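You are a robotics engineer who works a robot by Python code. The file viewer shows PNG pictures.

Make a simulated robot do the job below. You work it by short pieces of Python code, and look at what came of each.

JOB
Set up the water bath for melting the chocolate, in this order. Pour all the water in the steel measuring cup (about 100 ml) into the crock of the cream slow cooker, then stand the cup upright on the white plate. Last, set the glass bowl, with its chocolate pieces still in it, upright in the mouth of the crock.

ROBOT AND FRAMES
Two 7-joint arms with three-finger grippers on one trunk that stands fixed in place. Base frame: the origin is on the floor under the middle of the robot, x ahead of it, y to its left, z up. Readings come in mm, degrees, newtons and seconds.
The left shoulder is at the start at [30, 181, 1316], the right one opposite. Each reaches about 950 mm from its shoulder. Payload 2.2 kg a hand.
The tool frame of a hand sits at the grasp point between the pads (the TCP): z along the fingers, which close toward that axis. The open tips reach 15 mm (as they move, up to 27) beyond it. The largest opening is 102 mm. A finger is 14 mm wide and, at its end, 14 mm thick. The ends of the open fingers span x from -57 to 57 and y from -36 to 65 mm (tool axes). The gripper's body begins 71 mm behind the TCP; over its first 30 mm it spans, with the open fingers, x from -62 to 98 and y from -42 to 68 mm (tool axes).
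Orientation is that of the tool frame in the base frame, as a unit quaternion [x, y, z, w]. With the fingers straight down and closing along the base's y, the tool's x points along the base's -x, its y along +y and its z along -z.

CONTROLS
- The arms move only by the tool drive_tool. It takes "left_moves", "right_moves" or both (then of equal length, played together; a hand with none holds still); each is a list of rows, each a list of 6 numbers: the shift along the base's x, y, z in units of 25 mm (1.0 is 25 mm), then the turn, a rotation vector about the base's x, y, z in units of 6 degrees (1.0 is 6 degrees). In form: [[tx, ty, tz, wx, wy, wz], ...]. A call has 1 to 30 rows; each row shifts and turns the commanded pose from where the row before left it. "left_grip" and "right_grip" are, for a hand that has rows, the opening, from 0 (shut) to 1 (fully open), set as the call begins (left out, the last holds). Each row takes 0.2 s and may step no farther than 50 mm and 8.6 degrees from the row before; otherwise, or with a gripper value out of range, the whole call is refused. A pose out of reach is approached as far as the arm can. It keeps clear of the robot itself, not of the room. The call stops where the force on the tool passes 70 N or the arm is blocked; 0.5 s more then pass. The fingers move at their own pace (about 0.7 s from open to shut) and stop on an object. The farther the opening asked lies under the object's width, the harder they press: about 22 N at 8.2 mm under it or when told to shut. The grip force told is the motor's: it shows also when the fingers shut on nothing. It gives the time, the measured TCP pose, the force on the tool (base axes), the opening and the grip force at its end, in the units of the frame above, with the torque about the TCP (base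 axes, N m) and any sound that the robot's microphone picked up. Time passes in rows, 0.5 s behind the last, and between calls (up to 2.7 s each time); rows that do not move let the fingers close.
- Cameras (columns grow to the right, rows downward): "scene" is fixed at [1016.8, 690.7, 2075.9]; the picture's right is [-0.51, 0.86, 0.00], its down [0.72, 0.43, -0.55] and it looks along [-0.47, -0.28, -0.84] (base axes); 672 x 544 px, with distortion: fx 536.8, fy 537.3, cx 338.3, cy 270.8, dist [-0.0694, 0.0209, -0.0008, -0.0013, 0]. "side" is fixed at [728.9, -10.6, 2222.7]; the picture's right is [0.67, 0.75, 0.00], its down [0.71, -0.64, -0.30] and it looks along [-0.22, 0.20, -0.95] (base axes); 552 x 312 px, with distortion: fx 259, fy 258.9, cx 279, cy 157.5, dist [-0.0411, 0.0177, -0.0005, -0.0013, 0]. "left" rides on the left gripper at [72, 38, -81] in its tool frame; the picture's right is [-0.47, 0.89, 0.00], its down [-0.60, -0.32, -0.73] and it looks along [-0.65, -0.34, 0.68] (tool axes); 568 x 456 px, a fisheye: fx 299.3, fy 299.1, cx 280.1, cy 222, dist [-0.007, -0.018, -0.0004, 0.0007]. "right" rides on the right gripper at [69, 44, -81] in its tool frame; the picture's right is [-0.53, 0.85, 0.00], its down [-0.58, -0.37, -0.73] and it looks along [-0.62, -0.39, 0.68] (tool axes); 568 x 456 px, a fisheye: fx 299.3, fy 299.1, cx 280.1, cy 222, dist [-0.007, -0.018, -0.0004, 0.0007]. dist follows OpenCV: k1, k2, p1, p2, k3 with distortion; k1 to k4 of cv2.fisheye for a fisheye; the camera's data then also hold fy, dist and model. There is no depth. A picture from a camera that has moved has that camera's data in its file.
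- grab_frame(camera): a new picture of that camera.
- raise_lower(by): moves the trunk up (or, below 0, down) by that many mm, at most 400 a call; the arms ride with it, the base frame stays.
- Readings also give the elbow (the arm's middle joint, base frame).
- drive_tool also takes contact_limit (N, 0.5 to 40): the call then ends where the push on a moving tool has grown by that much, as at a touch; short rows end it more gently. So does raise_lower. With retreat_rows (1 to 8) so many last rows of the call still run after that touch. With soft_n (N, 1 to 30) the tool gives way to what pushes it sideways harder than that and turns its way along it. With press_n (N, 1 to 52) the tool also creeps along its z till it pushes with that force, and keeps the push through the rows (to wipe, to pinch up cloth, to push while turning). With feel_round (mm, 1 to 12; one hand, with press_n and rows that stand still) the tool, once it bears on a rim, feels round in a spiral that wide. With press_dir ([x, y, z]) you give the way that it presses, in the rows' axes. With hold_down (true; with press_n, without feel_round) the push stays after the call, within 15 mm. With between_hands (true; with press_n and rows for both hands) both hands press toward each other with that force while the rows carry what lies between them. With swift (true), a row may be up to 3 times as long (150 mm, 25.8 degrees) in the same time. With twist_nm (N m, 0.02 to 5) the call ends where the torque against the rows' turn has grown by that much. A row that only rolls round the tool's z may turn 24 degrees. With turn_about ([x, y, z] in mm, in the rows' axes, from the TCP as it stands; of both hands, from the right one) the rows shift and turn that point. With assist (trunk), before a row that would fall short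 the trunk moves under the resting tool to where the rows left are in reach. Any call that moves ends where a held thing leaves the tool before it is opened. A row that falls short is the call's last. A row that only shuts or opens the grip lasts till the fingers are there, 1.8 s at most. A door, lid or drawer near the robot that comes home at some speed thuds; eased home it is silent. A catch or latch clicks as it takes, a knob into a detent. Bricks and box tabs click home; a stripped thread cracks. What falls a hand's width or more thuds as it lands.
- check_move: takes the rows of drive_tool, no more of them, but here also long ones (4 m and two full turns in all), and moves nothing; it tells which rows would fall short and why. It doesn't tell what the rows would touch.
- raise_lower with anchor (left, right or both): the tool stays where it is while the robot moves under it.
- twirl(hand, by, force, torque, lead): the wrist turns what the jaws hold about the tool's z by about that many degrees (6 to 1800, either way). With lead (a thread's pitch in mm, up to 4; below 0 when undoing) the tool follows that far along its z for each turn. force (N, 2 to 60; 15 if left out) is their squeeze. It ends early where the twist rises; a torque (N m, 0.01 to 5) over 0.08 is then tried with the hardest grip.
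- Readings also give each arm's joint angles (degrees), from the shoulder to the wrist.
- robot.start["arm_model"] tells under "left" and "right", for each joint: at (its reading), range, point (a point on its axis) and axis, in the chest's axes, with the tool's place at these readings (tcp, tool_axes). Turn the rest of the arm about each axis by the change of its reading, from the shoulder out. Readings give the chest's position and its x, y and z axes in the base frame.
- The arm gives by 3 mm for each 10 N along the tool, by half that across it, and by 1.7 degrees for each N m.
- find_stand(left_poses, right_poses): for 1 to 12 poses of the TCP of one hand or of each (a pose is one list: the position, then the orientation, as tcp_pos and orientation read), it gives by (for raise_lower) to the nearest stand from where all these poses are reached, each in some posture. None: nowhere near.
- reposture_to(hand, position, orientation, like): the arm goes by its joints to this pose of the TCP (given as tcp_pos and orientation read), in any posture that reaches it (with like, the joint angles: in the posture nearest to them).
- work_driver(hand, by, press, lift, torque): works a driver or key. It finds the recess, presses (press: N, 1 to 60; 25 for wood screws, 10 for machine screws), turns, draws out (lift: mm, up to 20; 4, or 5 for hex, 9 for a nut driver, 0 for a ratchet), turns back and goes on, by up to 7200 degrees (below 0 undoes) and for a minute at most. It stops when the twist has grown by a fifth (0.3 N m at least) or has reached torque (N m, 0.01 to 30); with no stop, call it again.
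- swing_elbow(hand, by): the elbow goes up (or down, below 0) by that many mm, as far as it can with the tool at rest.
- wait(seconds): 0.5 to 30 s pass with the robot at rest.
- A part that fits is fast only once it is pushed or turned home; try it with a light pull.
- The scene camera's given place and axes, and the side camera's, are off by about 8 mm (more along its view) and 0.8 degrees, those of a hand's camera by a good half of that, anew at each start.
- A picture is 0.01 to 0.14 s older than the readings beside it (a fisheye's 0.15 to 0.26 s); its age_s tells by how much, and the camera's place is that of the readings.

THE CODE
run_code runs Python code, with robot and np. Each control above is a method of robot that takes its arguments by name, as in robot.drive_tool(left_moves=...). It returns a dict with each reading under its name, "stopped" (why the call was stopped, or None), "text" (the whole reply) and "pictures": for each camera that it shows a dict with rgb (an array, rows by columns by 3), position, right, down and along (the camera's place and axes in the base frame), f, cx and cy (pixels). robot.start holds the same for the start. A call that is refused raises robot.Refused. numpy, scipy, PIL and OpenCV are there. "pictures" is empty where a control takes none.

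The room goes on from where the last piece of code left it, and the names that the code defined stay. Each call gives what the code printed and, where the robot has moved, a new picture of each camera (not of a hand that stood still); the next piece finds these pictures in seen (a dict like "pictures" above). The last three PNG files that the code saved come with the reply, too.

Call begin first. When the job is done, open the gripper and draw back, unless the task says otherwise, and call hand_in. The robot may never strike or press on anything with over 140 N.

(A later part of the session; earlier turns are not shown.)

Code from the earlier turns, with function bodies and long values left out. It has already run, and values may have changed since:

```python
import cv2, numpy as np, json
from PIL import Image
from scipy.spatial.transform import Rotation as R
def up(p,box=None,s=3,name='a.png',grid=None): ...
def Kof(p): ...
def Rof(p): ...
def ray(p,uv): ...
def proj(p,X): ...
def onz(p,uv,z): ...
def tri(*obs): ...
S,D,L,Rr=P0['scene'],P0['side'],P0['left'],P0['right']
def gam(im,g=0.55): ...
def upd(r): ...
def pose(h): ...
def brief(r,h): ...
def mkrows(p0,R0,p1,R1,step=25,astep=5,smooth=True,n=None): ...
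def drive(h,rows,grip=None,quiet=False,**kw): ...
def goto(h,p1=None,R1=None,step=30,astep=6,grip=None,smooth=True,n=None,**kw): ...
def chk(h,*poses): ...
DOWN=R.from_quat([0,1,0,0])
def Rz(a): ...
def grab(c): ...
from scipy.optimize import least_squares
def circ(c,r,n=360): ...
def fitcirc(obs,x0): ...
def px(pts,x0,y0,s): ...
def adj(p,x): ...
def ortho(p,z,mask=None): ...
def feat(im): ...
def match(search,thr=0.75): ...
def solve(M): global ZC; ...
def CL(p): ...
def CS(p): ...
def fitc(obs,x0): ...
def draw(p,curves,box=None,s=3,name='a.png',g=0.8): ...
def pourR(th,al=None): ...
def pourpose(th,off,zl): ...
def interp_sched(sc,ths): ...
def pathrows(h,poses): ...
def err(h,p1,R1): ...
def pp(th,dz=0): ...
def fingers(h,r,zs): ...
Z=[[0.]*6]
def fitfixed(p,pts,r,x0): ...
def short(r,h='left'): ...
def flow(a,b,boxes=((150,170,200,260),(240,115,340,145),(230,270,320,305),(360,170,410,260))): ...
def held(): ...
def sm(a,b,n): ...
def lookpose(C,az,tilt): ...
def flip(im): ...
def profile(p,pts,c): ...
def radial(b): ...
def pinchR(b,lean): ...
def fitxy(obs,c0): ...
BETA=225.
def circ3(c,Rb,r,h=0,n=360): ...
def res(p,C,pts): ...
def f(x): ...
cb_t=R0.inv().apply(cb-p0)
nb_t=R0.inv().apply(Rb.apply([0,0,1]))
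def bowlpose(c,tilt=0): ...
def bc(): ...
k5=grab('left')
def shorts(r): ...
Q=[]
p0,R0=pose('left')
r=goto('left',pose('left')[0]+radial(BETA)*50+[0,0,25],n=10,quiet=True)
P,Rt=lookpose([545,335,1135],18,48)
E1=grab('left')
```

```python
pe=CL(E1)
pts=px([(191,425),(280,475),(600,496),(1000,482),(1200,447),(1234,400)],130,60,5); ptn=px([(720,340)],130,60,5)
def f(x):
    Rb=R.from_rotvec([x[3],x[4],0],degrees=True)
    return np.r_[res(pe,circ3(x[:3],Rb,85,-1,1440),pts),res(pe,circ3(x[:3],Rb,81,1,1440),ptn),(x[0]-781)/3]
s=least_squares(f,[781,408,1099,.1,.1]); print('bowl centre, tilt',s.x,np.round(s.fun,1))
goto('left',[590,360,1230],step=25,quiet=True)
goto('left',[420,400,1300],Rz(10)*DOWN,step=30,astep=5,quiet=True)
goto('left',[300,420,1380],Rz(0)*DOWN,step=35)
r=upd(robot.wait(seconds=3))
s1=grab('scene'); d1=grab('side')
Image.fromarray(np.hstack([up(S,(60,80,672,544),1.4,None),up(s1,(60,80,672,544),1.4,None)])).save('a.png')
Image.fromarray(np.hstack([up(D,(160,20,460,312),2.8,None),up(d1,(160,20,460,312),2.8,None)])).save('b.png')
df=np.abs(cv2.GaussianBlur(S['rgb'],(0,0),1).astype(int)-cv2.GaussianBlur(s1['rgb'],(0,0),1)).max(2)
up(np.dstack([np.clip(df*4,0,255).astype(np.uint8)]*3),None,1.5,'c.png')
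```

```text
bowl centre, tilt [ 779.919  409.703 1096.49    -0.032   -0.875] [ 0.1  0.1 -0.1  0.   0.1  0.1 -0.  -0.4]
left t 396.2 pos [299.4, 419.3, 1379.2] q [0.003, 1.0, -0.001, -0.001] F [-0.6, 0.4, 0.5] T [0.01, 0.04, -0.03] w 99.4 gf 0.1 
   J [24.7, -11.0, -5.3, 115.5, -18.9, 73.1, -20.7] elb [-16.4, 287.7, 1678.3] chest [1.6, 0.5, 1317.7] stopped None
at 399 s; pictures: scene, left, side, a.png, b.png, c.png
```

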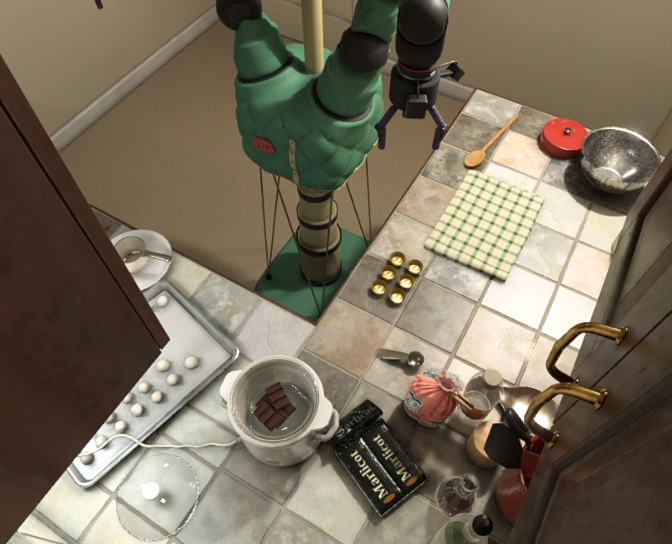

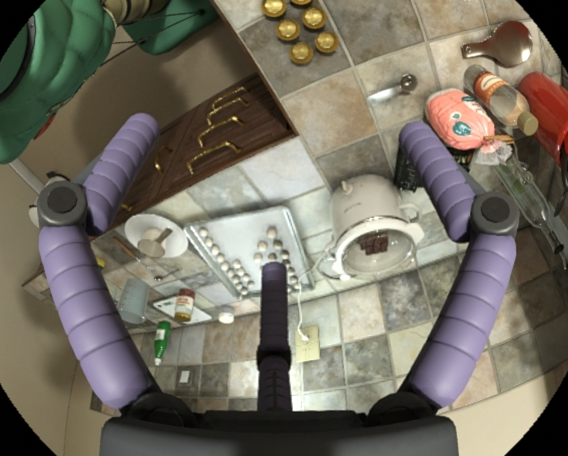

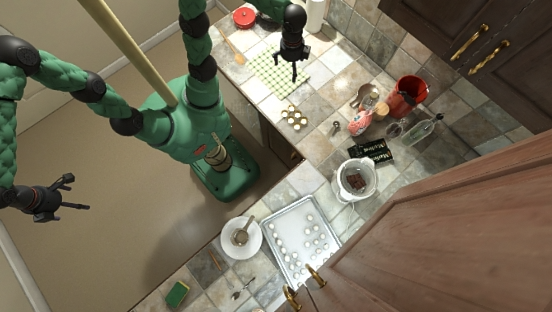

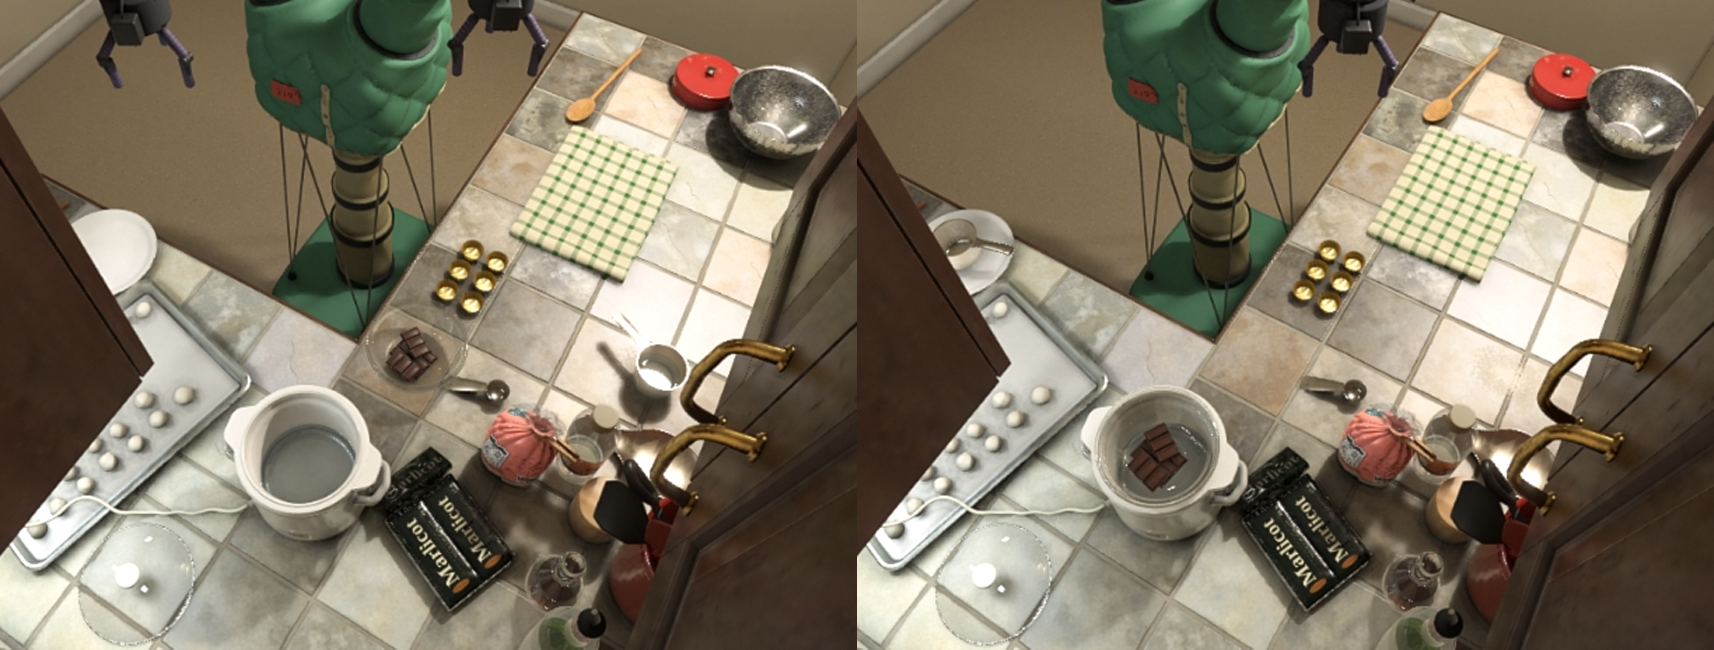

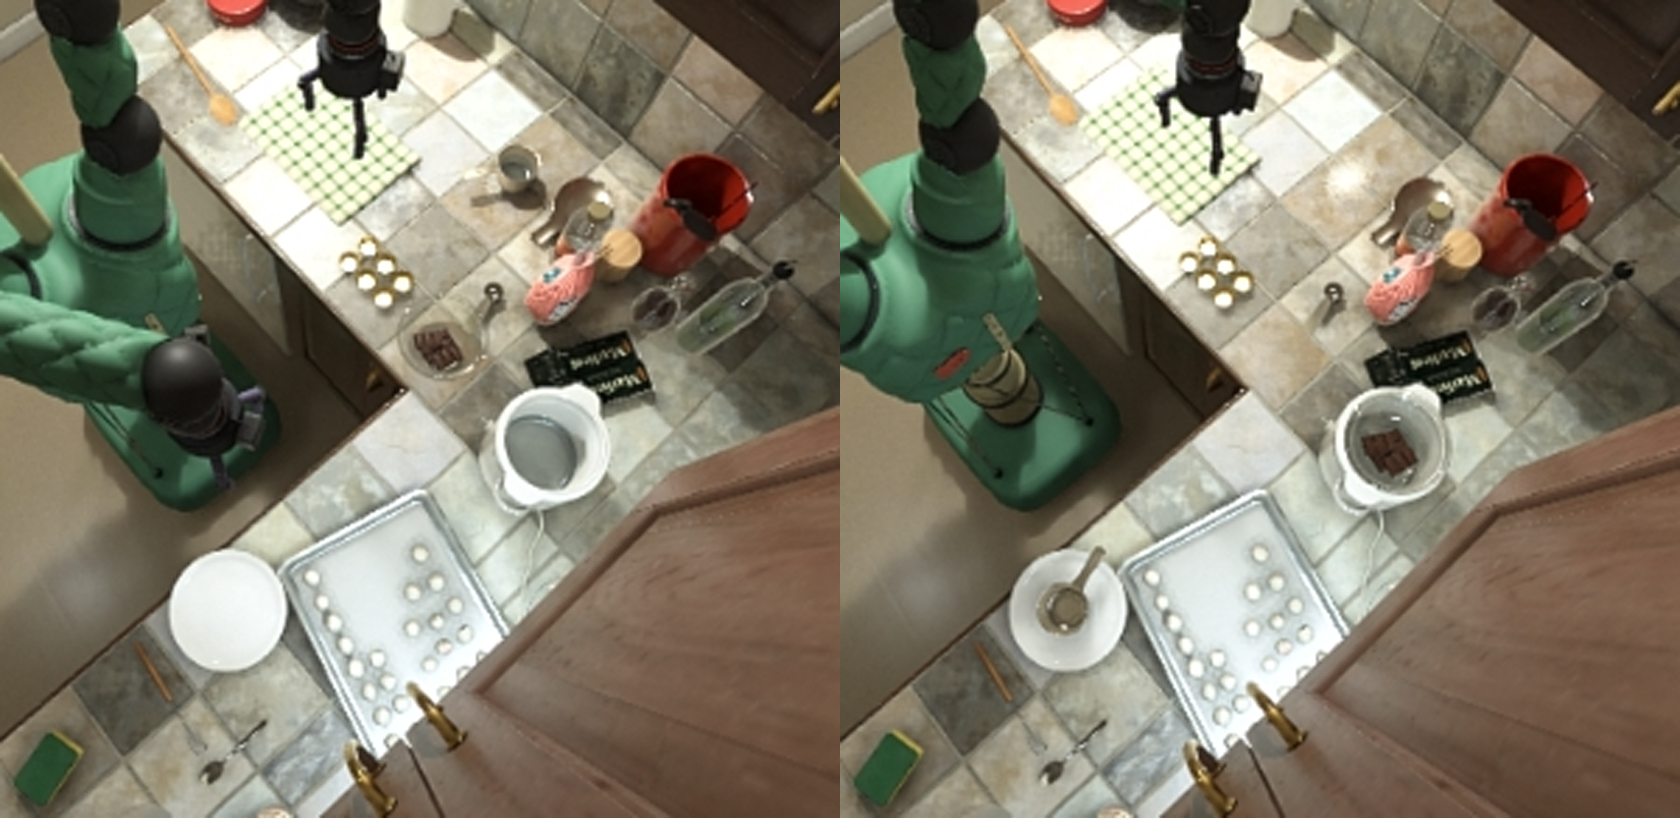

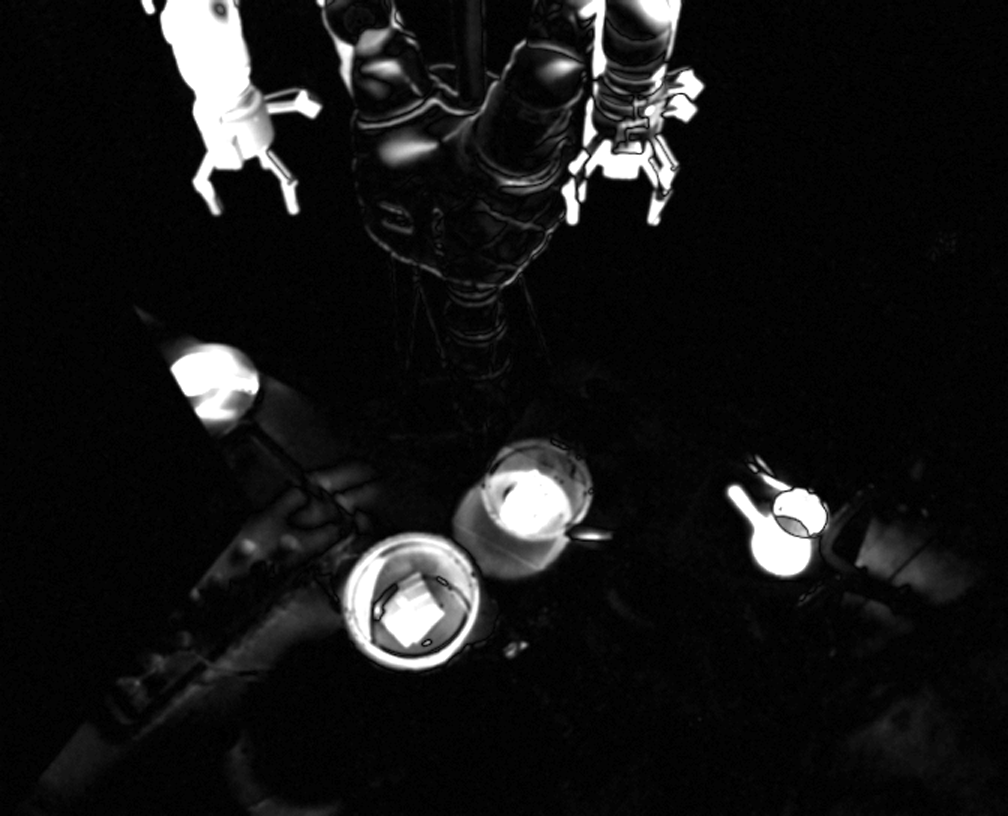

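Request:
hand_in()

```text
Handed in.
```

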